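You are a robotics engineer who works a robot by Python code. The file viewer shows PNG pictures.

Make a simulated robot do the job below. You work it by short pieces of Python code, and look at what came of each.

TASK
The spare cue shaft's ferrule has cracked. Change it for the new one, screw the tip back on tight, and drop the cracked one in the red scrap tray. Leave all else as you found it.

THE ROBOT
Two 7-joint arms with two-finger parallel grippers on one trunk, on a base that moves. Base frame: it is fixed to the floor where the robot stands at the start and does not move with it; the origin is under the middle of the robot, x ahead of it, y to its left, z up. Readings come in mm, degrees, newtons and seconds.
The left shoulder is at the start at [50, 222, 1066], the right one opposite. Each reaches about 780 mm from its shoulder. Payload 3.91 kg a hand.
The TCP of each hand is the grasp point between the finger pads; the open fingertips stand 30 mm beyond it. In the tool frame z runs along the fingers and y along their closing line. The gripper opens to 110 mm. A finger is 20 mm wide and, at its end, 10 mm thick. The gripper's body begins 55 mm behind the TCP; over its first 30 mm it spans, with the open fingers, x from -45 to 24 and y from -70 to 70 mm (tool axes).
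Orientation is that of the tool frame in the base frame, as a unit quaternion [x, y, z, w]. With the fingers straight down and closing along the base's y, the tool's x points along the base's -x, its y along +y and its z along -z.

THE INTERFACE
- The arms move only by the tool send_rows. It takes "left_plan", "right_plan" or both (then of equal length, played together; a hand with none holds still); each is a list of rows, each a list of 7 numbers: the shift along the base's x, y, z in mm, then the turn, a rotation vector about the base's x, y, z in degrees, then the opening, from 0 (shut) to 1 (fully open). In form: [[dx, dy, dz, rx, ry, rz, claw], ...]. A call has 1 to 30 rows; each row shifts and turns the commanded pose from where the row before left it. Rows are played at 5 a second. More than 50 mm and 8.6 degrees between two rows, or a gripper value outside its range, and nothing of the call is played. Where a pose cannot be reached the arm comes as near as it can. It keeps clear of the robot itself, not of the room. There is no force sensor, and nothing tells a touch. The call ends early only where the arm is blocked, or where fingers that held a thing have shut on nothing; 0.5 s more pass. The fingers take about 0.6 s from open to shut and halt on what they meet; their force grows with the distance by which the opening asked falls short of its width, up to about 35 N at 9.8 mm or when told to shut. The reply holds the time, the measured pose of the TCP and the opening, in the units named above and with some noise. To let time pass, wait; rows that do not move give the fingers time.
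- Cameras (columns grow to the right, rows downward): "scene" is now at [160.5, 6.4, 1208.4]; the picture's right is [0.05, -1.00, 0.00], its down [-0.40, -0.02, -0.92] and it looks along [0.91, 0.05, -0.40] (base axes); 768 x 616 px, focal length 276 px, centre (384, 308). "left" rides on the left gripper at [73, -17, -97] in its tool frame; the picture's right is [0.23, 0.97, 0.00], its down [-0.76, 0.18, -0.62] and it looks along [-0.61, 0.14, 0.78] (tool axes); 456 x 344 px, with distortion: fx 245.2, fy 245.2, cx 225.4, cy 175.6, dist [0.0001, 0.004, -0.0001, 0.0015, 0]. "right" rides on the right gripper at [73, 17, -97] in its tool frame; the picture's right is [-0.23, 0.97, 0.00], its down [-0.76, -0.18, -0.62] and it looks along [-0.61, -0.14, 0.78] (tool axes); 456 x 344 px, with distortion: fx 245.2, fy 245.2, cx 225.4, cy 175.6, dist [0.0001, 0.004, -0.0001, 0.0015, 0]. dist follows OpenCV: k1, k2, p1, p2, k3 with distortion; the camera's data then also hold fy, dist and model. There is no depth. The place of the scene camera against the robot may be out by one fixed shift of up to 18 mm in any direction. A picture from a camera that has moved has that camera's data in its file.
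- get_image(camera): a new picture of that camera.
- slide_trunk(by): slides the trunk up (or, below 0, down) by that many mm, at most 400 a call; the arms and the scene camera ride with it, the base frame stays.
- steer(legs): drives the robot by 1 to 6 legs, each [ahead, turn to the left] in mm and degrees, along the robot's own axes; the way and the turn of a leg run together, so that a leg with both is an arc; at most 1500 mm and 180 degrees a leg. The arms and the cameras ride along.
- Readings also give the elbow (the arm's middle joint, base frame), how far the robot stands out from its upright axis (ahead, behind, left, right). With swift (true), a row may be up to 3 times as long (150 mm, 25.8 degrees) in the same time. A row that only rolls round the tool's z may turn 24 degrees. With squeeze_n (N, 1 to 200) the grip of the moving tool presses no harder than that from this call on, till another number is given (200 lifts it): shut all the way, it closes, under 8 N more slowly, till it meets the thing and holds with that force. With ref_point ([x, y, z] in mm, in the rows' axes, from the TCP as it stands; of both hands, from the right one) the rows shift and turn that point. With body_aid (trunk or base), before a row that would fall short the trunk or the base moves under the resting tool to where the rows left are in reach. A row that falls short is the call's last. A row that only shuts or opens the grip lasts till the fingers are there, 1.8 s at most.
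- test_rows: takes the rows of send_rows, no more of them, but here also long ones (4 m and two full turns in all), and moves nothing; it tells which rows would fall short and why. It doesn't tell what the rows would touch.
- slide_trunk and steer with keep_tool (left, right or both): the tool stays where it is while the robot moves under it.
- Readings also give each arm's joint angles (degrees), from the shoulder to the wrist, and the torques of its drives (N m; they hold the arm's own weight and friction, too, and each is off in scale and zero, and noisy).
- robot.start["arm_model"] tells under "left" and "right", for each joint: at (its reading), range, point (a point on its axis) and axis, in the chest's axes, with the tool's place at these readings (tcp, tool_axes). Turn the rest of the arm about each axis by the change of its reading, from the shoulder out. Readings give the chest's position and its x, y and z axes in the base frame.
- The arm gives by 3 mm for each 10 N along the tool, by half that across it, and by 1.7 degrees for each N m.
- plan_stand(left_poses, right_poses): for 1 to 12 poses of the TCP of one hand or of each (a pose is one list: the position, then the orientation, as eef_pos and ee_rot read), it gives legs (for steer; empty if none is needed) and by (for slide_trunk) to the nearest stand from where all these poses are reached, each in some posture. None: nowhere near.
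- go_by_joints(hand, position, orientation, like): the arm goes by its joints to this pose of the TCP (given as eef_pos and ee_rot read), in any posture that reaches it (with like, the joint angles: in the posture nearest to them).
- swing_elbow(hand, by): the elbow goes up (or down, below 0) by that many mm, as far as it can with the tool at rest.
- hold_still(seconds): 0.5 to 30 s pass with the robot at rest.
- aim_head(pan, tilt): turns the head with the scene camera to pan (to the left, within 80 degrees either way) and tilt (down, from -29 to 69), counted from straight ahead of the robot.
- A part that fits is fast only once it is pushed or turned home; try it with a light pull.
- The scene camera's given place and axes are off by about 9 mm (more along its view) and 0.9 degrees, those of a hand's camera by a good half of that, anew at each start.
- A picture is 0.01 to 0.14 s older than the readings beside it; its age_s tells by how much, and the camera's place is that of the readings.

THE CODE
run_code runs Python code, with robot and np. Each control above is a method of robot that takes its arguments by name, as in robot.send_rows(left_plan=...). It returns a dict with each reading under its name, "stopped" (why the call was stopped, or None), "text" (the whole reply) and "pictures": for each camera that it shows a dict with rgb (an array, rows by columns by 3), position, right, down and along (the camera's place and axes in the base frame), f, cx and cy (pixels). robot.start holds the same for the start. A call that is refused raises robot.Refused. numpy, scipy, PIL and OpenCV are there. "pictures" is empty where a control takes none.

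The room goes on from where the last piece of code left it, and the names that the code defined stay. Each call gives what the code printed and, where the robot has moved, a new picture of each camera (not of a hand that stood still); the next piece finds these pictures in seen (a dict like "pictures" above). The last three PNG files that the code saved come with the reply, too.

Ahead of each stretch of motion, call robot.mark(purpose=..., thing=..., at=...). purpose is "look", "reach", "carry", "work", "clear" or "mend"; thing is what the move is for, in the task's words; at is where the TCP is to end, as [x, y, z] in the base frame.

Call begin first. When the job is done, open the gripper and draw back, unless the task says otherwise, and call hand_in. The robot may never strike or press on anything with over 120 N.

Request:
begin()

```text
The code runs in /workdir/runs/start0.
t: 0.0
left_eef_pos: [368.2, 164.7, 1165.0]
left_ee_rot: [0.0, 1.0, 0.0, 0.0]
left_width: 110.0
left_joint angles: [128.6, 37.7, -84.9, 92.6, -55.5, 115.2, -115.7]
left_joint torques: [11.02, -2.16, 5.74, -2.28, 0.02, -0.04, 0.02]
left_elbow: [241.3, 390.5, 1219.7]
right_eef_pos: [354.2, -191.1, 1099.8]
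right_ee_rot: [0.0, 1.0, 0.0, 0.0]
right_width: 109.8
right_joint angles: [113.9, 46.4, -74.3, 107.0, -62.2, 115.2, -110.7]
right_joint torques: [13.64, -2.2, 6.67, -2.49, 0.09, -0.02, -0.05]
right_elbow: [251.2, -422.6, 1160.4]
trunk travel left (down, up): [-308.0, 175.0]
robot x, y, heading: [1.5, -1.2, 0.1]
stands out: [414.0, 293.0, 453.0, 492.0]
chest position: [0.7, -0.6, 1066.0]
chest axes: [[1.0, 0.0, 0.0], [0.0, 1.0, 0.0], [0.0, 0.0, 1.0]]
head pan, tilt: [3.0, 23.7]
at 0 s; pictures: scene, right, left
```

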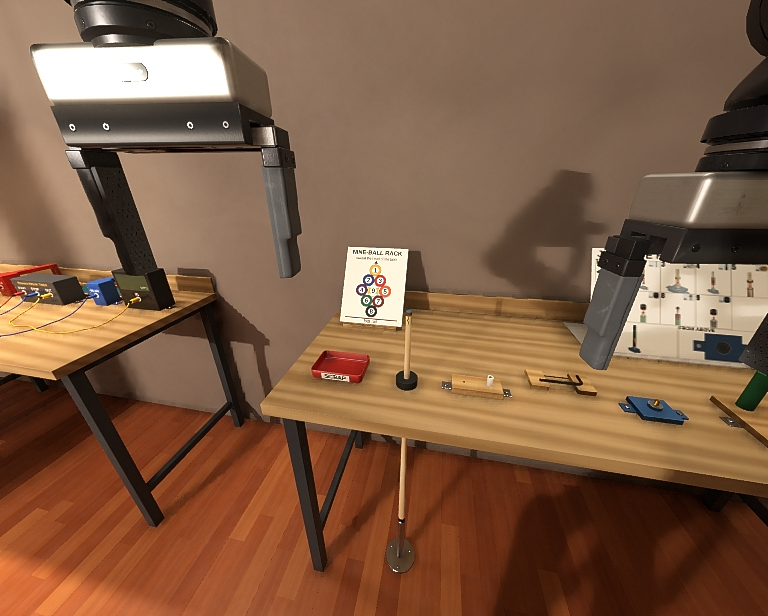

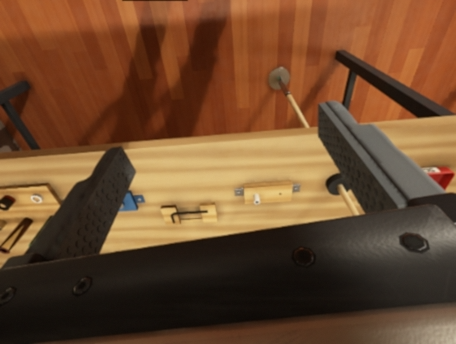

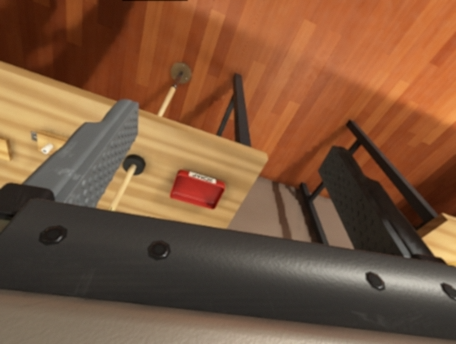

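```python
from PIL import Image
import cv2
print(robot.start.keys())
print(robot.start['text'])
P=robot.start['pictures']
for k,v in P.items():
    print(k,{a:b for a,b in v.items() if a!='rgb'})
print(robot.start['arm_model'])
def crop(p,box,s,name):
    im=Image.fromarray(p['rgb']).crop(box)
    im=im.resize((im.width*s,im.height*s),Image.BICUBIC); im.save(name)
crop(P['scene'],(300,280,540,440),5,'a.png')
crop(P['scene'],(520,230,768,450),4,'b.png')
```

```text
dict_keys(['stopped', 'text', 't', 'left_eef_pos', 'left_ee_rot', 'left_width', 'left_joint angles', 'left_joint torques', 'left_elbow', 'right_eef_pos', 'right_ee_rot', 'right_width', 'right_joint angles', 'right_joint torques', 'right_elbow', 'trunk travel left (down, up)', 'robot x, y, heading', 'stands out', 'chest position', 'chest axes', 'head pan, tilt', 'pictures', 'arm_model'])
t: 0.0
left_eef_pos: [368.2, 164.7, 1165.0]
left_ee_rot: [0.0, 1.0, 0.0, 0.0]
left_width: 110.0
left_joint angles: [128.6, 37.7, -84.9, 92.6, -55.5, 115.2, -115.7]
left_joint torques: [11.02, -2.16, 5.74, -2.28, 0.02, -0.04, 0.02]
left_elbow: [241.3, 390.5, 1219.7]
right_eef_pos: [354.2, -191.1, 1099.8]
right_ee_rot: [0.0, 1.0, 0.0, 0.0]
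right_width: 109.8
right_joint angles: [113.9, 46.4, -74.3, 107.0, -62.2, 115.2, -110.7]
right_joint torques: [13.64, -2.2, 6.67, -2.49, 0.09, -0.02, -0.05]
right_elbow: [251.2, -422.6, 1160.4]
trunk travel left (down, up): [-308.0, 175.0]
robot x, y, heading: [1.5, -1.2, 0.1]
stands out: [414.0, 293.0, 453.0, 492.0]
chest position: [0.7, -0.6, 1066.0]
chest axes: [[1.0, 0.0, 0.0], [0.0, 1.0, 0.0], [0.0, 0.0, 1.0]]
head pan, tilt: [3.0, 23.7]
scene {'position': array([ 160.5,    6.4, 1208.4]), 'right': array([ 0.0527, -0.9986,  0.    ]), 'down': array([-0.4015, -0.0212, -0.9156]), 'along': array([ 0.9144,  0.0482, -0.402 ]), 'f': 276.5, 'cx': 384.0, 'cy': 308.0, 'age_s': 0.042}
right {'position': array([ 283.6, -172.3, 1198.2]), 'right': array([0.2276, 0.9737, 0.0025]), 'down': array([ 0.7607, -0.1794,  0.6238]), 'along': array([ 0.6078, -0.1401, -0.7816]), 'f': 245.2, 'cx': 225.4, 'cy': 175.6, 'fy': 245.2, 'dist': array([ 0.0001,  0.004 , -0.0001,  0.0015,  0.    ]), 'model': 'radial', 'age_s': 0.034}
left {'position': array([ 295. ,  147.1, 1261.8]), 'right': array([-2.263e-01,  9.741e-01, -4.000e-04]), 'down': array([0.7611, 0.1771, 0.624 ]), 'along': array([ 0.6079,  0.1409, -0.7814]), 'f': 245.2, 'cx': 225.4, 'cy': 175.6, 'fy': 245.2, 'dist': array([ 0.0001,  0.004 , -0.0001,  0.0015,  0.    ]), 'model': 'radial', 'age_s': 0.051}
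{'left': {'at': [128.58, 37.71, -84.92, 92.65, -55.47, 115.16, -115.71], 'range': [[-66.0, 170.0], [-23.0, 147.0], [-147.0, 147.0], [2.0, 144.0], [-164.0, 164.0], [-115.0, 115.0], [-172.0, 172.0]], 'point': [[50.0, 157.8, 0.0], [50.0, 222.2, 0.0], [105.2, 276.8, 44.1], [242.5, 388.5, 155.8], [291.3, 324.8, 205.3], [368.1, 165.1, 288.7], [368.2, 165.1, 233.7]], 'axis': [[0.0, -1.0, 0.0], [-0.6237, 0.0, 0.7817], [-0.6184, -0.6116, -0.4934], [0.6636, -0.07, -0.7448], [-0.392, 0.8155, -0.4259], [0.9011, 0.4336, 0.001], [-0.0013, 0.0002, 1.0]], 'slides': [False, False, False, False, False, False, False], 'tcp': [368.3, 165.1, 98.7], 'tool_axes': [[-1.0, 0.0001, -0.0013], [0.0001, 1.0, -0.0002], [0.0013, -0.0002, -1.0]]}, 'right': {'at': [113.9, 46.41, -74.28, 107.01, -62.21, 115.16, -110.73], 'range': [[-66.0, 170.0], [-23.0, 147.0], [-147.0, 147.0], [2.0, 144.0], [-164.0, 164.0], [-115.0, 115.0], [-172.0, 172.0]], 'point': [[50.0, -157.8, 0.0], [50.0, -222.2, 0.0], [106.3, -286.9, 24.9], [248.1, -424.5, 93.7], [292.8, -356.5, 141.4], [355.5, -190.7, 224.7], [355.5, -190.7, 169.7]], 'axis': [[0.0, -1.0, 0.0], [0.4052, 0.0, -0.9142], [0.6303, -0.7243, 0.2794], [-0.5695, -0.1868, 0.8005], [0.3202, 0.8465, 0.4253], [-0.9353, 0.3539, -0.0004], [0.0004, 0.0, -1.0]], 'slides': [False, False, False, False, False, False, False], 'tcp': [355.6, -190.7, 34.7], 'tool_axes': [[-1.0, 0.0, -0.0004], [0.0, 1.0, 0.0], [0.0004, 0.0, -1.0]]}}
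at 0 s; pictures: a.png, b.png
```

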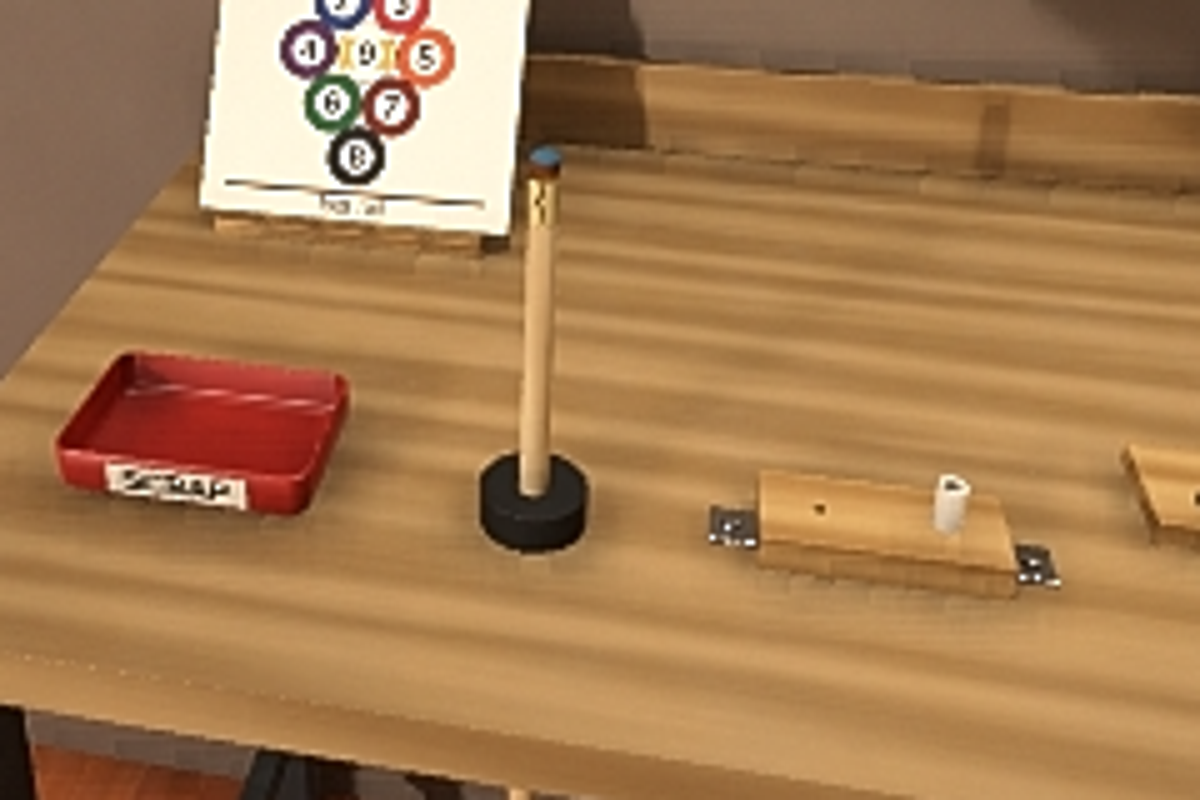

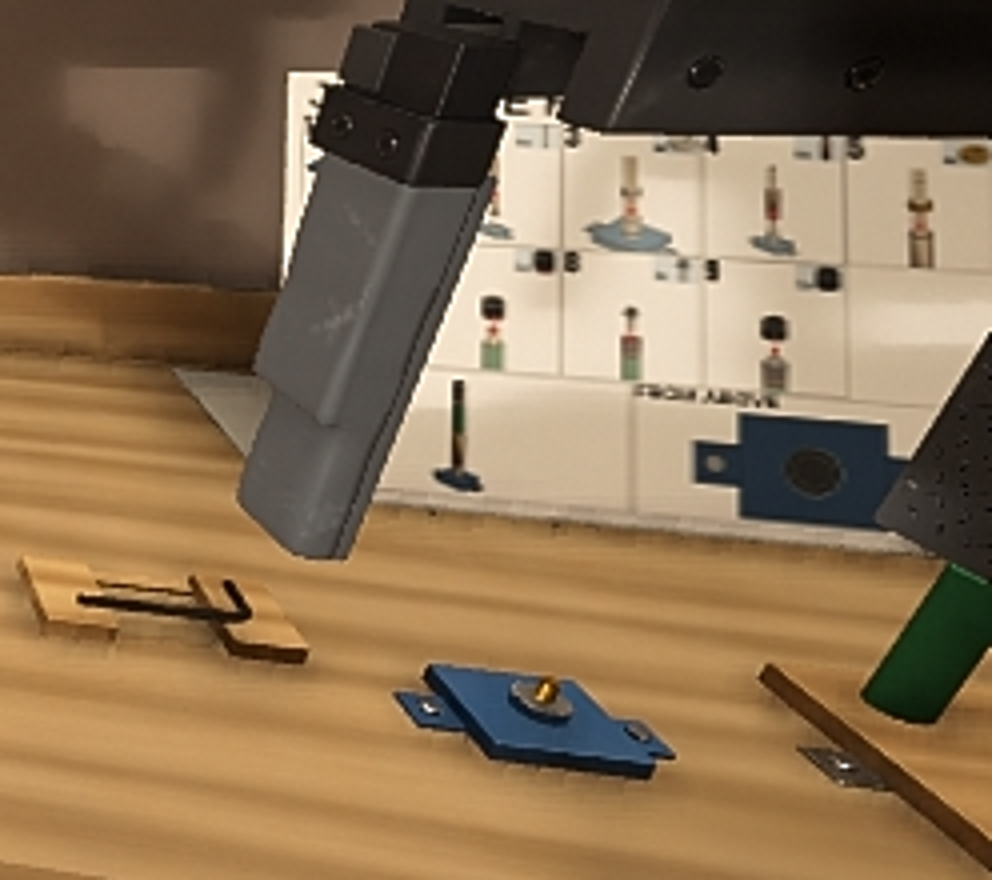

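```python
crop(P['right'],(210,140,456,240),5,'a.png')
crop(P['left'],(0,110,240,230),5,'b.png')
crop(P['scene'],(385,295,435,345),16,'c.png')
```

```text
at 0 s; pictures: a.png, b.png, c.png
```

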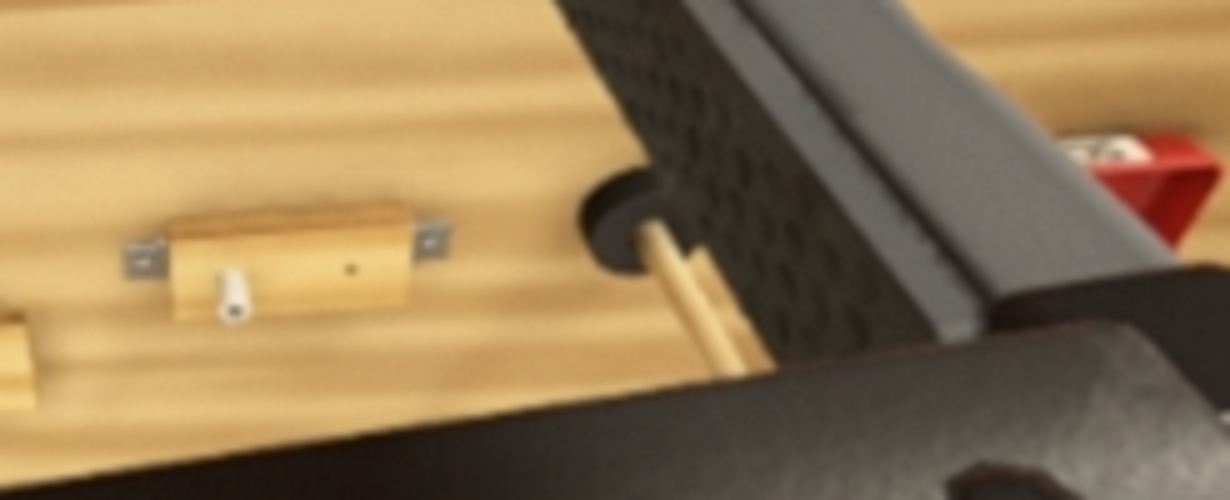

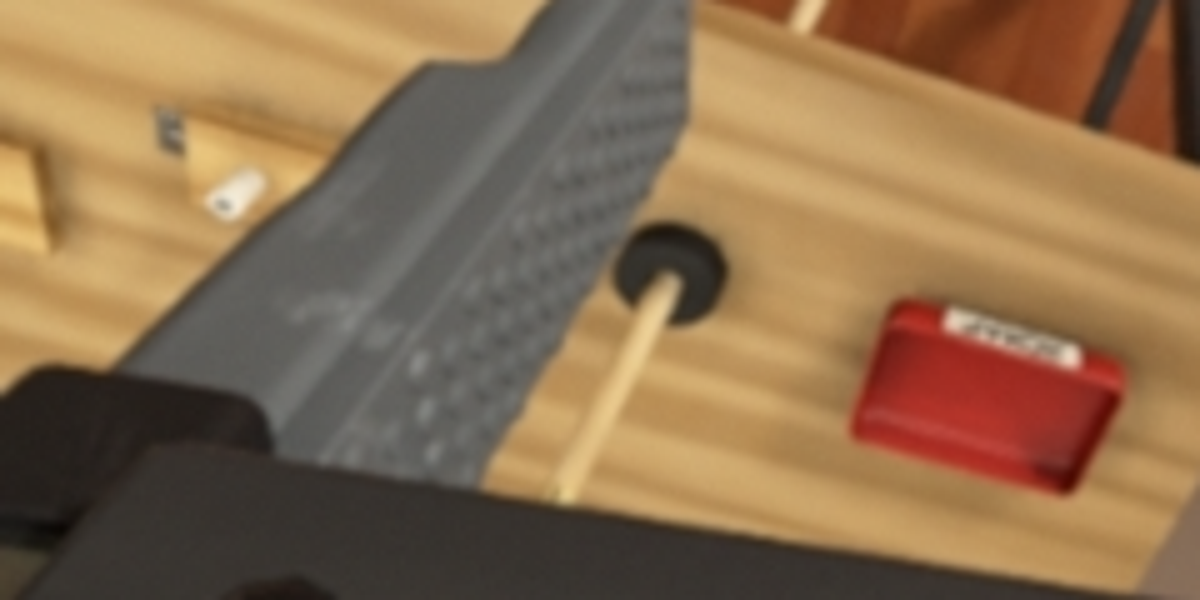

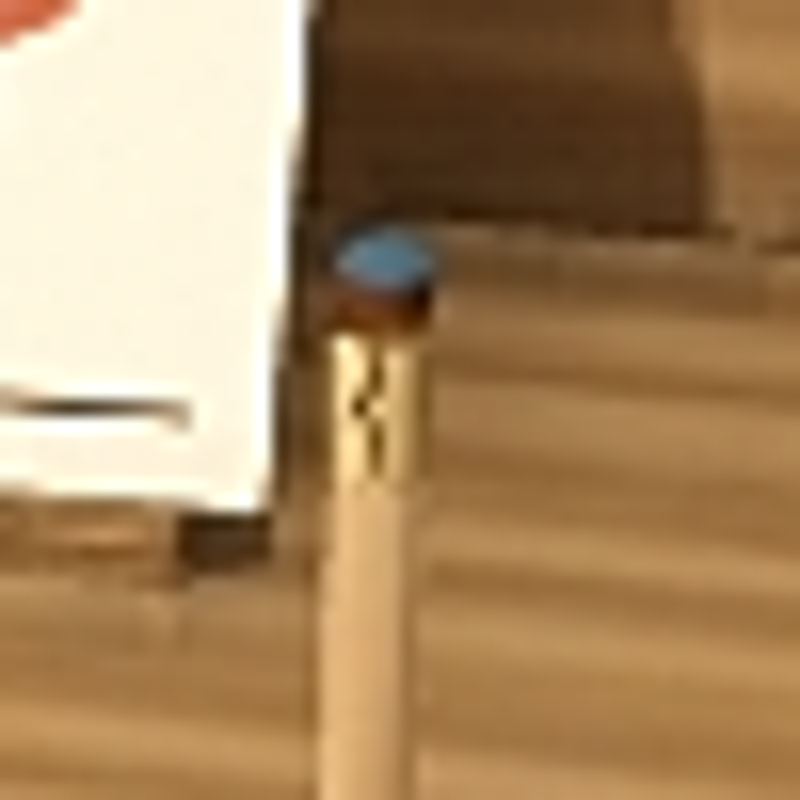

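```python
from scipy.spatial.transform import Rotation as R
def ray(p,u,v):
    if 'dist' in p:
        K=np.array([[p['f'],0,p['cx']],[0,p['fy'],p['cy']],[0,0,1]])
        x,y=cv2.undistortPoints(np.array([[[u,v]]],float),K,np.array(p['dist'],float))[0,0]
    else:
        x=(u-p['cx'])/p['f']; y=(v-p['cy'])/p['f']
    d=x*np.array(p['right'])+y*np.array(p['down'])+np.array(p['along'])
    return np.array(p['position'],float),d/np.linalg.norm(d)
def tri(rs):
    A=np.zeros((3,3));b=np.zeros(3)
    for o,d in rs:
        M=np.eye(3)-np.outer(d,d);A+=M;b+=M@o
    X=np.linalg.solve(A,b)
    return X,[round(float(np.linalg.norm(np.cross(X-o,d))),2) for o,d in rs]
def onz(r,z):
    o,d=r; return o+d*(z-o[2])/d[2]
def proj(p,X):
    d=np.array(X,float)-p['position']
    z=d@p['along']; 
    return np.array([p['cx']+p['f']*(d@p['right'])/z, p['cy']+p['f']*(d@p['down'])/z])
np.set_printoptions(precision=2,suppress=True)
S,Rr,L=P['scene'],P['right'],P['left']
print('new ferrule top',tri([ray(S,300+953/5,280+485/5),ray(Rr,210+235/5,140+310/5),ray(L,223/5,110+206/5)]))
print('collar top',tri([ray(S,300+534/5,280+486/5),ray(Rr,210+652/5,140+232/5),ray(L,670/5,110+280/5)]))
print('hole',tri([ray(S,300+820/5,280+509/5),ray(Rr,210+351/5,140+269/5)]))
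for n,a,b in [('tray fl',(60,442),(1125,378)),('tray fr',(308,480),(893,305)),('tray bl',(125,353),(1072,494)),('tray br',(350,376),(851,436))]:
    print(n,tri([ray(S,300+a[0]/5,280+a[1]/5),ray(L,b[0]/5,110+b[1]/5)]))
print('floor', tri([ray(S,400,555),ray(Rr,279,78),ray(L,181,73)]))
print('table corner', tri([ray(S,262,404),ray(L,268,156)]))
```

```text
new ferrule top (array([ 682.07, -193.88,  804.09]), [16.89, 3.01, 14.07])
collar top (array([697.44,  -4.51, 783.33]), [17.5, 2.39, 15.27])
hole (array([ 646.9 , -139.61,  825.55]), [0.51, 0.51])
tray fl (array([697.88, 223.87, 799.79]), [16.63, 16.63])
tray fr (array([690.68, 103.03, 785.64]), [17.85, 17.85])
tray bl (array([803.57, 218.6 , 783.01]), [15.7, 15.7])
tray br (array([793.27,  91.48, 777.48]), [16.38, 16.38])
floor (array([704.24,  -4.32,  -6.81]), [21.13, 4.78, 18.6])
table corner (array([601.59, 307.57, 776.09]), [15.79, 15.79])
at 0 s; pictures: none, as the robot has not moved
```

```python
obs={'ferr':dict(S=(300+953/5,280+485/5),R=(210+235/5,140+310/5),L=(223/5,110+206/5)),
'collar':dict(S=(300+534/5,280+486/5),R=(210+652/5,140+232/5),L=(670/5,110+280/5)),
'floor':dict(S=(400,555),R=(279,78),L=(181,73))}
C=dict(S=S,R=Rr,L=L)
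for n,o in obs.items():
    for pr in ['SR','SL','RL']:
        print(n,pr,tri([ray(C[c],*o[c]) for c in pr]))
help(robot)
```

```text
ferr SR (array([ 635.99, -188.79,  848.71]), [0.41, 0.41])
ferr SL (array([ 699.96, -205.74,  787.96]), [15.02, 15.02])
ferr RL (array([ 693.18, -191.17,  786.78]), [3.32, 3.32])
collar SR (array([657.89, -18.14, 823.12]), [1.39, 1.39])
collar SL (array([712.23,  -8.  , 769.94]), [16.13, 16.13])
collar RL (array([708.07,   4.17, 765.43]), [3.83, 3.83])
floor SR (array([658.3 , -20.24, 117.31]), [2.13, 2.13])
floor SL (array([714.67,  -5.87, -27.19]), [19.69, 19.69])
floor RL (array([721.18,   5.67, -76.44]), [1.94, 1.94])
Help on Robot in module __main__ object:

class Robot(builtins.object)
 |  Methods defined here:
 |
 |  __getattr__(self, name)
 |
 |  __init__(self)
 |      Initialize self.  See help(type(self)) for accurate signature.
 |
 |  ----------------------------------------------------------------------
 |  Data descriptors defined here:
 |
 |  __dict__
 |      dictionary for instance variables
 |
 |  __weakref__
 |      list of weak references to the object
 |
 |  ----------------------------------------------------------------------
 |  Data and other attributes defined here:
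 |
 |  Refused = <class '__main__.Refused'>
at 0 s; pictures: none, as the robot has not moved
```

```python
from PIL import ImageDraw
def tipcorners(st,h):
    p=np.array(st[h+'_eef_pos']);Rm=R.from_quat(st[h+'_ee_rot']).as_matrix();w=st[h+'_width']/2
    return [p+Rm@np.array([x,s*(w+t),30]) for s in(-1,1) for t in (0,10) for x in(-10,10)]
def overlay(p,box,s,pts,name):
    im=Image.fromarray(p['rgb']).crop(box)
    im=im.resize((im.width*s,im.height*s),Image.BICUBIC);d=ImageDraw.Draw(im)
    for i,X in enumerate(pts):
        u,v=proj(p,X) if len(X)==3 else X
        u=(u-box[0])*s;v=(v-box[1])*s
        d.ellipse([u-3,v-3,u+3,v+3],outline=(0,255,0));d.text((u+4,v),str(i),fill=(0,255,0))
    im.save(name)
st=robot.start
overlay(S,(100,200,330,330),5,tipcorners(st,'left'),'a.png')
overlay(S,(550,290,768,420),5,tipcorners(st,'right'),'b.png')
overlay(Rr,(0,0,456,344),3,tipcorners(st,'right'),'c.png')
```

```text
at 0 s; pictures: a.png, b.png, c.png
```

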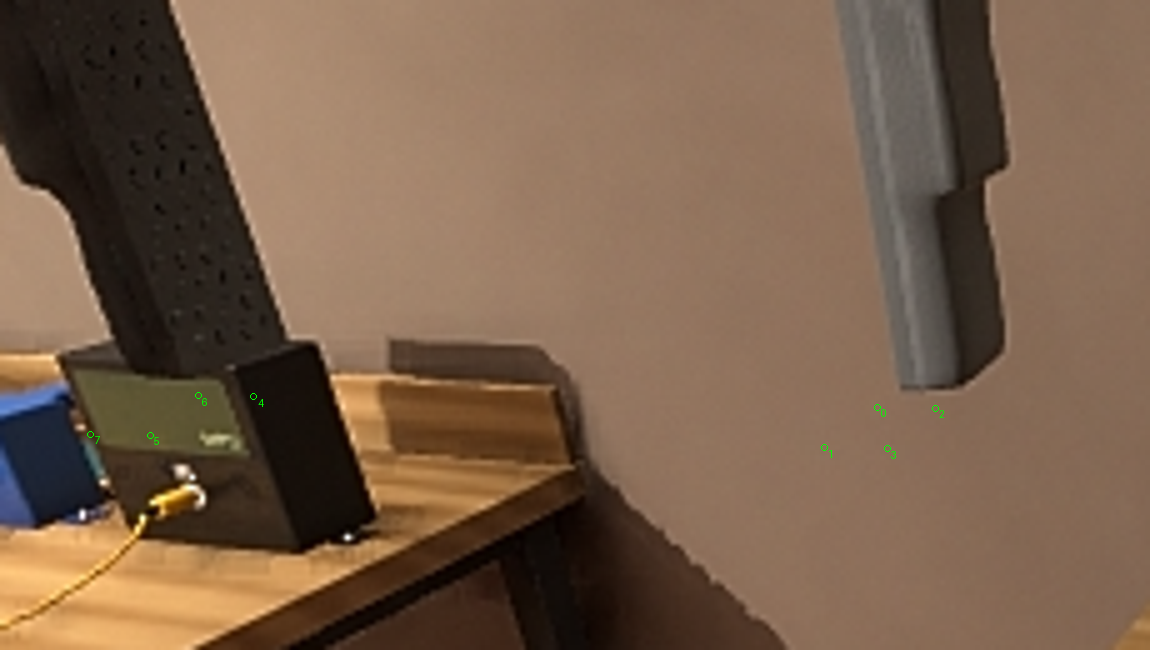

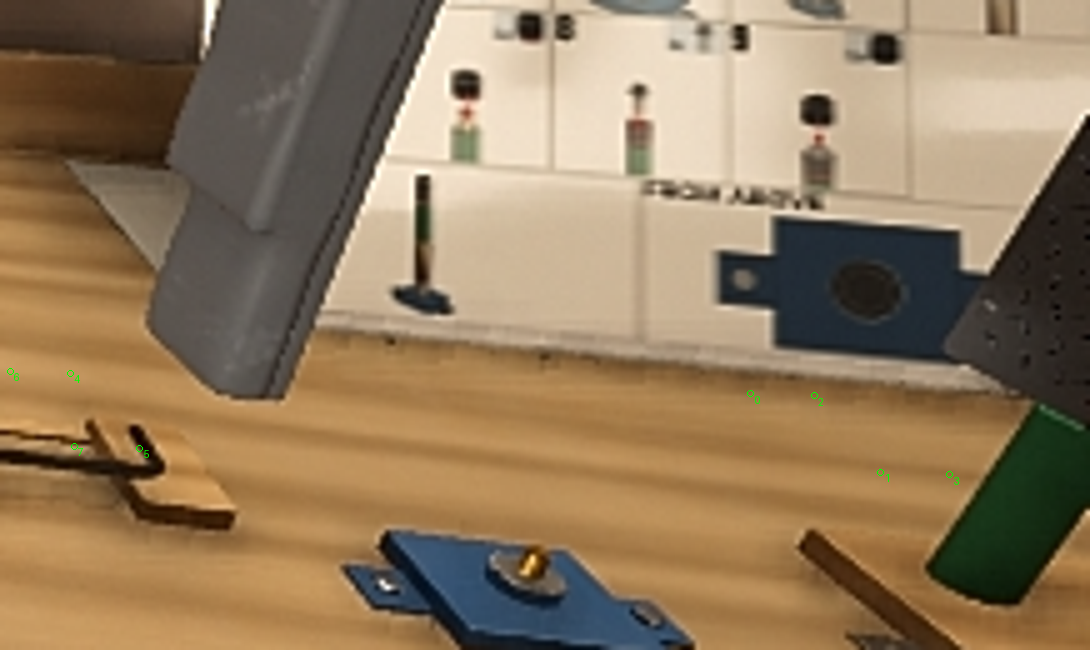

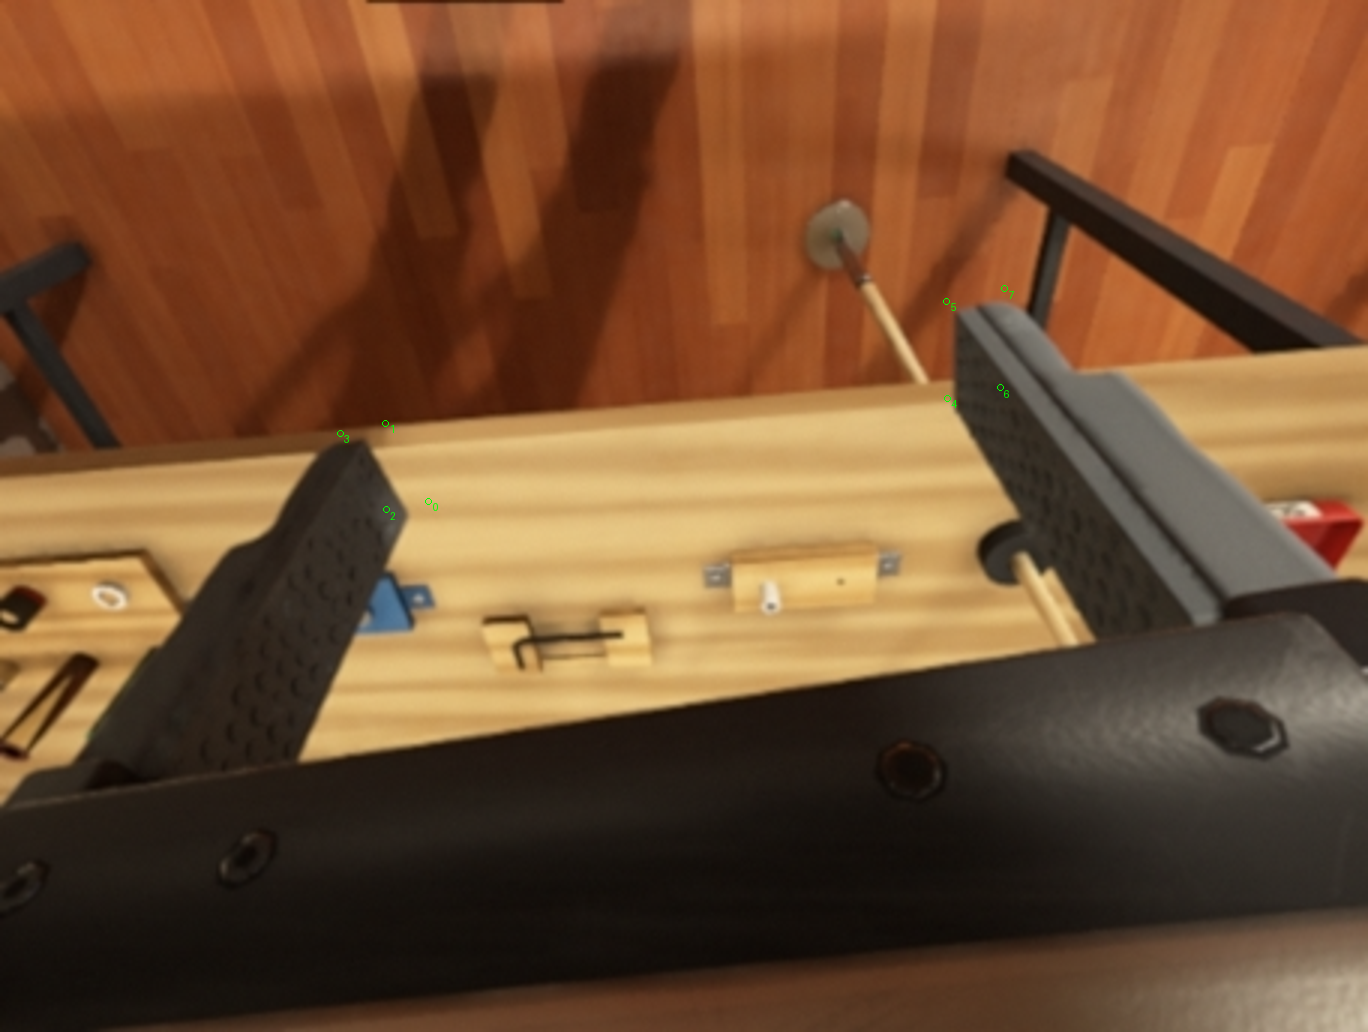

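```python
def avg(cam,n=6):
    ps=[robot.get_image(camera=cam)['pictures'][cam] for i in range(n)]
    p=dict(ps[-1]);p['rgbf']=np.mean([q['rgb'].astype(float) for q in ps],0);p['rgb']=p['rgbf'].round().astype(np.uint8)
    for k in('position','right','down','along'): p[k]=np.mean([q[k] for q in ps],0)
    return p
r=robot.get_image(camera='left');print(r.keys());print(r['text'])
S0,R0,L0=avg('scene'),avg('right'),avg('left')
def grid(p,box,s,name=None,step=10,pts=()):
    im=Image.fromarray(p['rgb']).crop(box)
    im=im.resize((im.width*s,im.height*s),Image.BICUBIC);d=ImageDraw.Draw(im)
    for u in range((box[0]//step+1)*step,box[2],step):
        d.line([(u-box[0])*s,0,(u-box[0])*s,8],fill=(0,255,255));d.text(((u-box[0])*s+2,8),str(u),fill=(0,255,255))
        for v in range((box[1]//step+1)*step,box[3],step):
            d.point([((u-box[0])*s+i,(v-box[1])*s+j) for i,j in((0,0),(1,0),(-1,0),(0,1),(0,-1))],fill=(0,255,255))
    for v in range((box[1]//step+1)*step,box[3],step):
        d.line([0,(v-box[1])*s,8,(v-box[1])*s],fill=(0,255,255));d.text((10,(v-box[1])*s-4),str(v),fill=(0,255,255))
    for X in pts:
        u,v=proj(p,X) if len(X)==3 else X
        u=(u-box[0])*s;v=(v-box[1])*s
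        d.ellipse([u-1,v-1,u+1,v+1],fill=(0,255,0))
    if name: im.save(name)
    return im
def hcat(ims,name):
    W=sum(i.width for i in ims);H=max(i.height for i in ims);o=Image.new('RGB',(W,H));x=0
    for i in ims:o.paste(i,(x,0));x+=i.width
    o.save(name)
hcat([grid(L0,(95,85,160,155),10),grid(L0,(305,130,370,200),10)],'a.png')
hcat([grid(R0,(90,130,155,200),10),grid(R0,(300,85,365,155),10)],'b.png')
```

```text
dict_keys(['stopped', 'text', 'taken', 'pictures'])
taken
at 0 s; pictures: a.png, b.png
```

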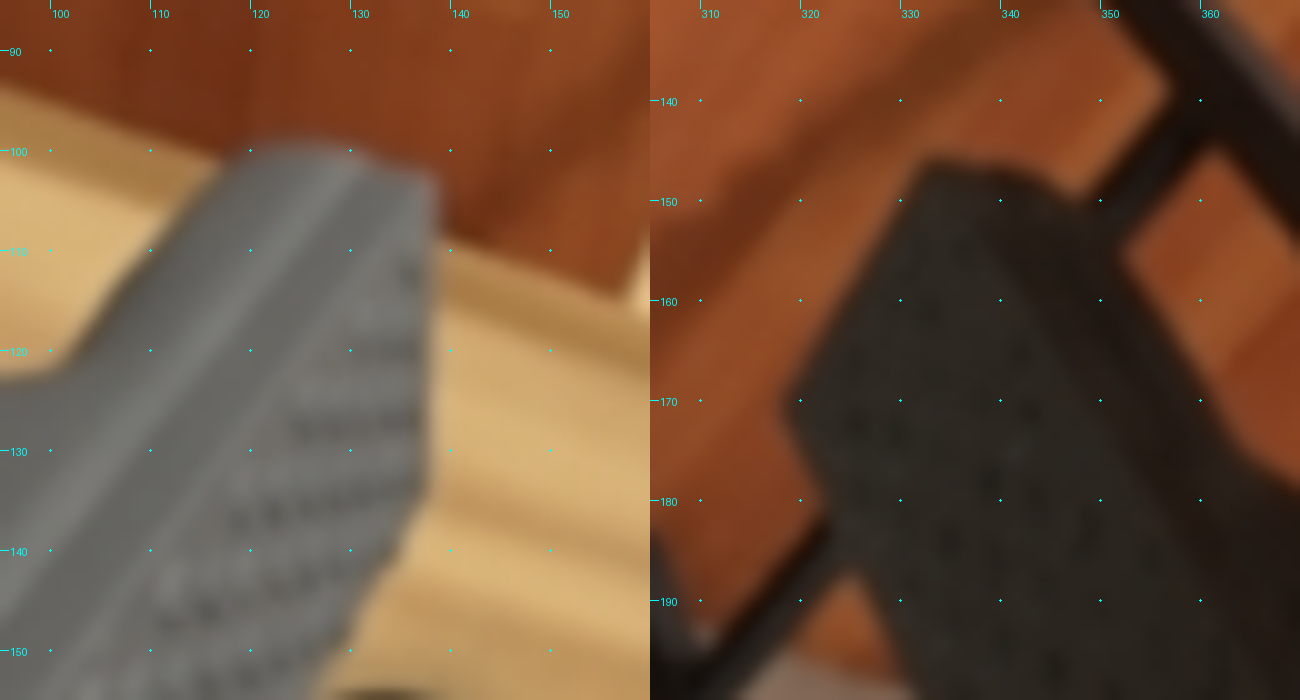

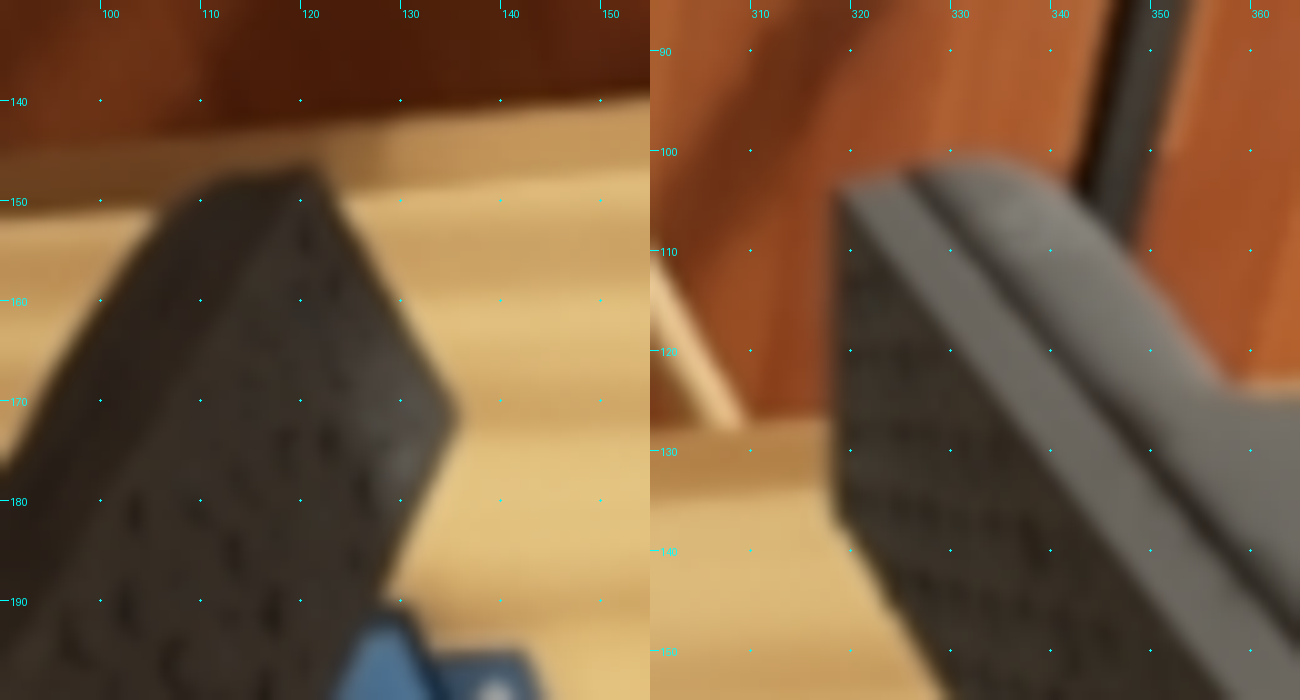

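```python
for p in (S0,R0,L0): print(p['position'],p['along']*100)
grid(S0,(385,355,525,410),10,'a.png')
grid(R0,(225,165,355,215),10,'b.png')
grid(L0,(20,120,240,220),6,'c.png')
```

```text
[ 160.5    6.4 1208.4] [ 91.44   4.82 -40.2 ]
[ 283.6 -172.3 1198.2] [ 60.78 -14.01 -78.16]
[ 295.   147.1 1261.8] [ 60.79  14.09 -78.14]
at 0 s; pictures: a.png, b.png, c.png
```

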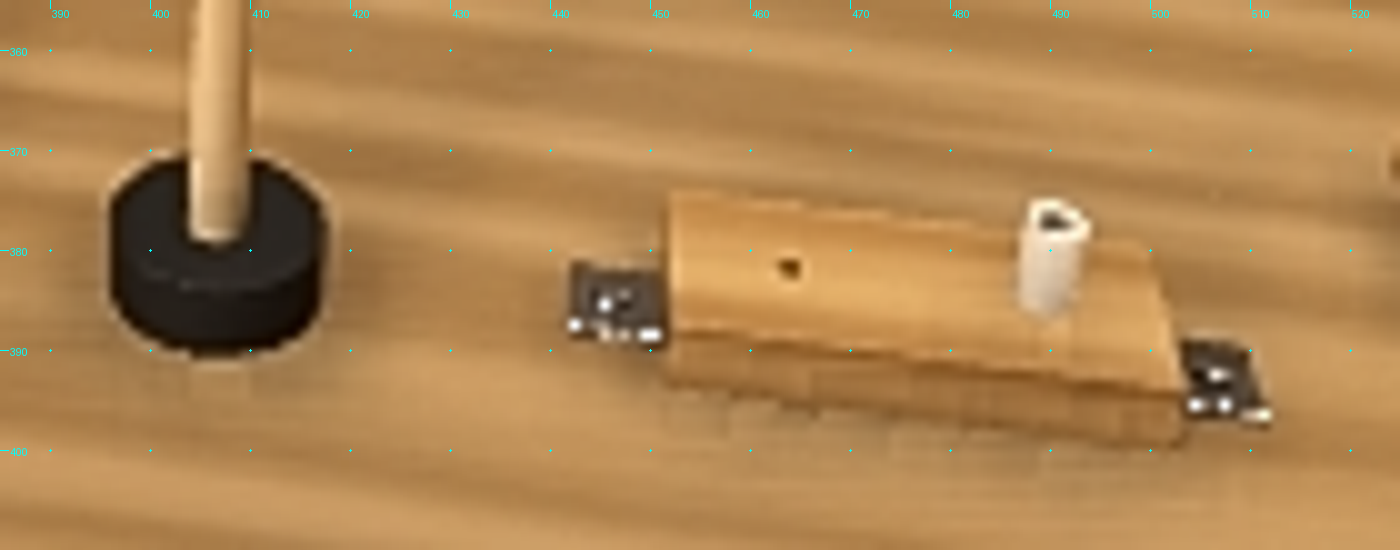

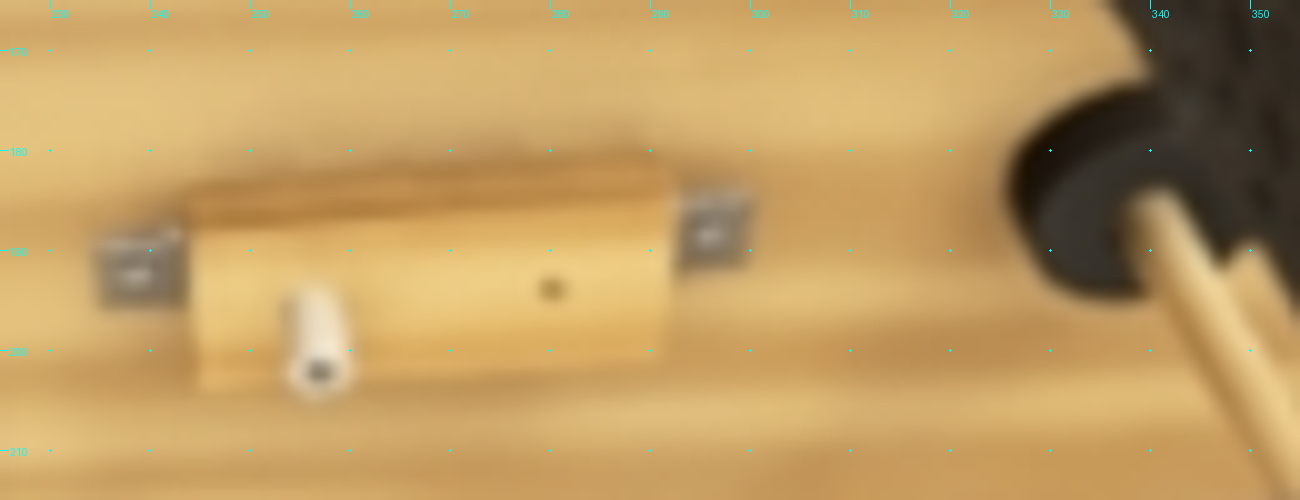

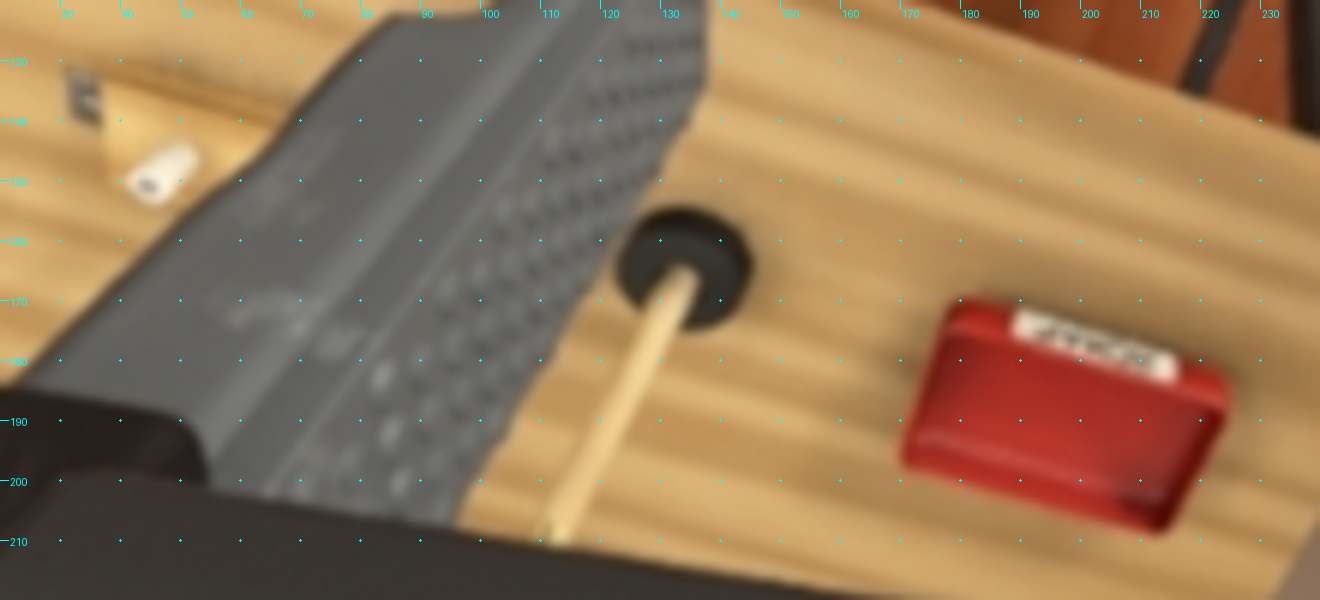

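```python
from scipy.optimize import least_squares
def camM(p):
    M=np.array([p['right'],p['down'],p['along']]).T
    U,_,V=np.linalg.svd(M);return U@V
def corr(p,c):
    q=dict(p);M=camM(p);q['position']=np.array(p['position'])+M@c[:3]
    M=M@R.from_rotvec(np.radians(c[3:6])).as_matrix()
    q['right'],q['down'],q['along']=M.T;return q
W={'ferr':dict(S=(490.5,377),R=(257,202),L=(44.5,151)),
'collar':dict(S=(406.7,377),R=(340.3,186.5),L=(133.8,166.6)),
'hole':dict(S=(464,381.7),R=(280.2,193.8)),
'bfl':dict(S=(452,388),R=(292,184.7)),
'bfr':dict(S=(503,394.2),R=(244,188.2),L=(36.5,135.5)),
'bbr':dict(S=(499.5,379.5),R=(245,204)),
'floor':dict(S=(400.5,555),R=(279.3,78),L=(181,73)),
'tcorner':dict(S=(262,404),L=(268,156)),
'tfl':dict(S=(312,368.4),L=(224.5,187)),
'tbl':dict(S=(325,350.6),L=(214,208.5)),
'tbr':dict(S=(369.5,355.2),L=(170.5,197)),
}
names=list(W)
def fing(h,i,Lz):
    p=np.array(st[h+'_eef_pos']);Rm=R.from_quat(st[h+'_ee_rot']).as_matrix()
    if h=='right': p=np.array([355.5,-190.6,1100.5])
    return [p+Rm@np.array([x,s*(55+t),Lz]) for s in(-1,1) for t in (0,10) for x in(-10,10)][i]
F=[('S','left',1,(280,277.6)),('S','left',3,(292,277.6)),('S','left',2,(301,270)),('S','left',7,(125,274.4)),('S','left',5,(136,275)),('S','left',4,(157.2,268)),
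('S','right',6,(579.4,355)),('S','right',7,(594,369.6)),('S','right',5,(607,370)),('S','right',0,(738.6,360)),
('R','right',5,(318,104)),('R','right',4,(318.3,136.3)),('R','right',1,(121.5,146)),('R','right',0,(136.3,171.7)),
('L','left',1,(138.8,102.5)),('L','left',0,(137.8,134.5)),('L','left',5,(332.3,145.3)),('L','left',4,(317.7,170.7))]
def res(x):
    cs={k:corr(C[k],x[6*i:6*i+6]) for i,k in enumerate('SRL')};Lz=x[18];X=x[19:].reshape(-1,3)
    r=list(x[:3]/12)+list(x[3:6]/.6)+list(x[6:9]/3.5)+list(x[9:12]/.35)+list(x[12:15]/3.5)+list(x[15:18]/.35)+[(Lz-30)/3]
    for n,Xi in zip(names,X):
        for k,uv in W[n].items(): r+=list((proj(cs[k],Xi)-uv)/.7)
    for k,h,i,uv in F: r+=list((proj(cs[k],fing(h,i,Lz))-uv)/1.2)
    r+=[(X[names.index('floor')][2]-5)/5]+list((X[names.index('floor')][:2]-X[1][:2])/3)
    return np.array(r)
x0=np.r_[np.zeros(18),30,np.ravel([tri([ray(C[k],*uv) for k,uv in W[n].items()])[0] for n in names])]
sol=least_squares(res,x0);x=sol.x
print(x[:18].reshape(3,6),x[18]);print(sol.fun)
for n,X in zip(names,x[19:].reshape(-1,3)):print(n,X)
CAL={'scene':x[:6],'right':x[6:12],'left':x[12:18]}
col=x[22:25]
o,d=ray(corr(S,CAL['scene']),409.1,311.3);t=(col[0]-o[0])/d[0];print('tip top',o+d*t,t)
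for v in (315.8,325):
    o,d=ray(corr(S,CAL['scene']),408.6,v);t=(col[0]-6.5-o[0])/d[0];print(o+d*t)
```

```text
[[-12.66   2.7   10.28  -0.72  -0.59   0.04]
 [  1.57  -0.17   3.9   -0.09   0.22  -0.05]
 [ -4.44   2.15   2.8   -0.08  -0.5   -0.02]] 26.513391151103733
[-1.06  0.22  0.86 -1.21 -0.98  0.07  0.45 -0.05  1.11 -0.26  0.64 -0.14
 -1.27  0.62  0.8  -0.24 -1.43 -0.07 -1.16  0.67  0.28  0.45 -0.32  0.07
  0.62 -0.11  0.25 -0.02 -0.04 -0.19  0.33  0.02  0.06  0.03  0.05  0.04
  0.11  0.06  0.1   0.75 -0.78  0.03  0.56  0.96 -1.1  -0.07 -0.17 -0.11
 -0.17 -0.29 -0.41 -0.12 -0.07 -0.08 -0.73 -1.29  0.63 -1.62  0.83 -0.3
  0.2  -0.35  0.2   0.14 -0.1   0.15 -0.09 -0.21  0.18 -0.23  0.16 -1.4
 -0.36 -0.35 -0.2  -0.26 -0.35 -0.05  0.39  1.11  0.04  1.02 -0.27 -0.53
 -0.11  0.26  0.43  1.15  0.49 -0.66 -0.32 -0.04 -0.38 -0.46  0.51 -0.05
 -0.51  0.52  0.37 -0.39  0.08  0.31  1.05  0.58 -1.19 -0.25 -0.07 -0.08
  0.1  -0.07]
ferr [ 682.1  -187.1   803.06]
collar [698.71   0.64 781.63]
hole [ 693.54 -132.61  778.46]
bfl [ 677.85 -103.18  771.81]
bfr [ 659.19 -211.54  777.46]
bbr [ 708.7  -218.25  776.93]
floor [699.     0.41   4.6 ]
tcorner [601.84 310.38 772.92]
tfl [700.63 228.07 795.73]
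tbl [788.47 218.97 789.79]
tbr [773.51  97.4  789.01]
tip top [698.71   0.41 953.9 ] 585.9318516759581
[692.21   1.35 946.49]
[692.21   0.65 924.67]
at 0 s; pictures: none, as the robot has not moved
```

```python
Sc=corr(S,CAL['scene'])
for uv in [(262,404),(500,444),(768,486)]: print(onz(ray(Sc,*uv),762))
print('leg',onz(ray(Sc,320,570),0))
Rc=corr(Rr,CAL['right']);print('base front?',[onz(ray(Rc,u,0.5),z) for u in(123,187) for z in (100,250)])
def Q(yaw): return (R.from_euler('z',yaw,degrees=True)*R.from_quat([0,1,0,0])).as_quat().tolist()
lp=[[699,0,z]+Q(y) for z in(975,1040) for y in (0,120,240)]
rp=[[699,0,955]+Q(0),[699,0,1020]+Q(0),[683,-188,808]+Q(0),[725,140,830]+Q(0)]
print(robot.plan_stand(left_poses=lp,right_poses=rp)['text'])
print(robot.plan_stand(left_poses=lp,right_poses=rp[:3])['text'])
print(robot.plan_stand(right_poses=lp,left_poses=rp)['text'])
```

```text
[614.27 316.42 762.  ]
[ 540.68 -169.48  762.  ]
[ 486.48 -566.82  762.  ]
leg [642.17 273.15   0.  ]
base front? [array([ 262.88, -542.9 ,  100.  ]), array([ 266.07, -491.99,  250.  ]), array([ 315.16, -316.35,  100.  ]), array([ 311.19, -296.48,  250.  ])]
legs: [[0.0, 11.3], [382.4, 0.0], [0.0, -11.3]]
by: 0.0
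legs: [[300.0, 0.0]]
by: 0.0
legs: [[0.0, -11.3], [382.4, 0.0], [0.0, 11.3]]
by: 0.0
at 0 s; pictures: scene
```

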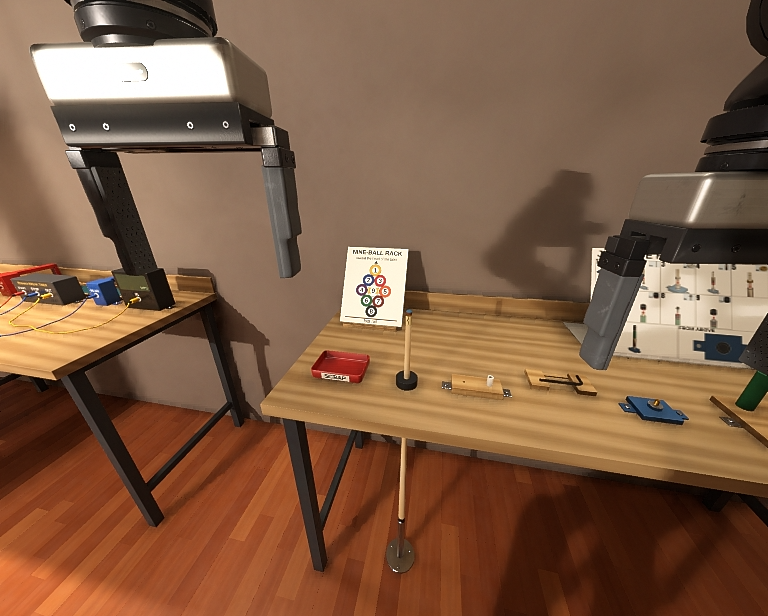

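```python
AM=robot.start['arm_model']
def fk(h,q,allp=False):
    m=AM[h];Rt=np.eye(3);t=np.zeros(3);pts=[]
    for a,p,ax,qi in zip(m['at'],m['point'],m['axis'],q):
        ax=np.array(ax)/np.linalg.norm(ax);p=np.array(p)
        pts.append(Rt@p+t)
        Ri=R.from_rotvec(ax*np.radians(qi-a)).as_matrix()
        t=Rt@(p-Ri@p)+t;Rt=Rt@Ri
    out=(Rt@np.array(m['tcp'])+t,Rt@np.array(m['tool_axes']).T)
    return out+(pts,) if allp else out
def ik(h,pos,quat,chest,q0):
    lo,hi=np.array(AM[h]['range']).T
    def f(q):
        p,M=fk(h,q);return np.r_[p+chest-pos,200*(R.from_matrix(M)*R.from_quat(quat).inv()).as_rotvec(),0.01*(q-q0)]
    s=least_squares(f,np.clip(q0,lo+.1,hi-.1),bounds=(lo,hi));return s.x,np.linalg.norm(s.fun[:6])
for ah in(260,290):
    ch=np.array([ah,0,1066.])
    print(ah)
    q=np.array(AM['left']['at'])
    for pos,y in[([699,0,1030],0),([699,0,975],0),([699,0,975],140),([699,0,975],280),([600,330,1030],280)]:
        q,e=ik('left',pos,Q(y),ch,q);print('L',pos,y,q.round(),round(e,1),fk('left',q,1)[2][3]+ch)
    q=np.array(AM['right']['at'])
    for pos,y in[([699,0,1020],0),([699,0,955],0),([725,145,830],0),([683,-188,808],0)]:
        q,e=ik('right',pos,Q(y),ch,q);print('R',pos,y,q.round(),round(e,1),fk('right',q,1)[2][3]+ch)
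```

```text
260
L [699, 0, 1030] 0 [ 114.   11.  -93.   80.  -67.   96. -111.] 0.0 [ 581.36  261.07 1183.64]
L [699, 0, 975] 0 [ 109.   12.  -96.   85.  -71.   90. -109.] 0.0 [ 589.72  267.1  1159.41]
L [699, 0, 975] 140 [ 127.    6. -121.   85.  -48.   73.   21.] 0.0 [ 552.69  237.8  1238.74]
L [699, 0, 975] 280 [ 144.  -10. -147.   85.  -14.   60.  139.] 0.0 [ 495.25  160.62 1291.55]
L [600, 330, 1030] 280 [ 165.   65. -147.  116.  -61.   94.  137.] 0.0 [ 360.11  488.05 1191.69]
R [699, 0, 1020] 0 [ 106.   11.  -84.   81.  -76.  101. -108.] 0.0 [ 593.64 -261.85 1149.21]
R [699, 0, 955] 0 [ 100.   13.  -88.   86.  -81.   95. -106.] 0.0 [ 599.93 -269.77 1117.25]
R [725, 145, 830] 0 [  87.  -19.  -96.   45.  -88.   84. -115.] 0.0 [ 583.8  -105.21 1048.77]
R [683, -188, 808] 0 [  89.   47. -101.  107.  -95.   78. -119.] 0.0 [ 528.72 -424.77 1057.17]
290
L [699, 0, 1030] 0 [ 115.   13.  -92.   88.  -66.   95. -105.] 0.0 [ 607.41  271.92 1188.5 ]
L [699, 0, 975] 0 [ 110.   14.  -96.   93.  -71.   89. -103.] 0.0 [ 616.3   276.55 1164.43]
L [699, 0, 975] 140 [ 132.    7. -123.   93.  -46.   68.   24.] 0.0 [ 567.82  239.96 1257.75]
L [699, 0, 975] 280 [ 149.  -11. -147.   93.  -10.   57.  139.] 0.0 [ 501.99  155.61 1307.47]
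L [600, 330, 1030] 280 [ 170.   72. -146.  122.  -62.   99.  141.] 0.0 [ 374.32  501.43 1165.18]
R [699, 0, 1020] 0 [ 106.   13.  -83.   89.  -74.  101. -102.] 0.0 [ 621.51 -271.82 1151.07]
R [699, 0, 955] 0 [ 100.   15.  -87.   94.  -80.   94. -100.] 0.0 [ 628.   -278.65 1119.08]
R [725, 145, 830] 0 [  88.  -16.  -97.   57.  -89.   84. -107.] 0.0 [ 620.67 -122.36 1051.57]
R [683, -188, 808] 0 [  89.   49. -103.  114.  -96.   78. -115.] 0.0 [ 548.1  -435.74 1059.56]
at 0 s; pictures: none, as the robot has not moved
```

```python
robot.mark(purpose='reach',thing='spare cue shaft',at=[648,165,1165])
r=robot.steer(legs=[[280,0]]);print(r['text'])
st1=r
S1,R1,L1=avg('scene'),avg('right'),avg('left')
```

```text
t: 2.2
left_eef_pos: [646.8, 164.4, 1163.8]
left_ee_rot: [0.0, 1.0, 0.0, 0.0]
left_width: 110.0
left_joint angles: [128.6, 37.7, -84.9, 92.7, -55.5, 115.2, -115.7]
left_joint torques: [11.28, -1.36, 5.75, -2.3, 0.0, -0.04, 0.0]
left_elbow: [520.2, 389.5, 1223.0]
right_eef_pos: [634.0, -191.5, 1100.7]
right_ee_rot: [0.001, 1.0, 0.0, 0.0]
right_width: 109.8
right_joint angles: [113.9, 46.4, -74.3, 107.0, -62.2, 115.2, -110.7]
right_joint torques: [13.75, -1.51, 6.62, -2.51, 0.07, -0.01, -0.04]
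right_elbow: [525.4, -425.3, 1157.8]
trunk travel left (down, up): [-308.0, 175.0]
robot x, y, heading: [279.8, 1.9, -0.1]
stands out: [414.0, 293.0, 453.0, 492.0]
chest position: [278.9, -0.6, 1066.3]
chest axes: [[1.0, -0.0014, -0.0003], [0.0014, 1.0, 0.0], [0.0003, 0.0, 1.0]]
head pan, tilt: [3.0, 23.7]
at 2 s; pictures: scene, right, left
```

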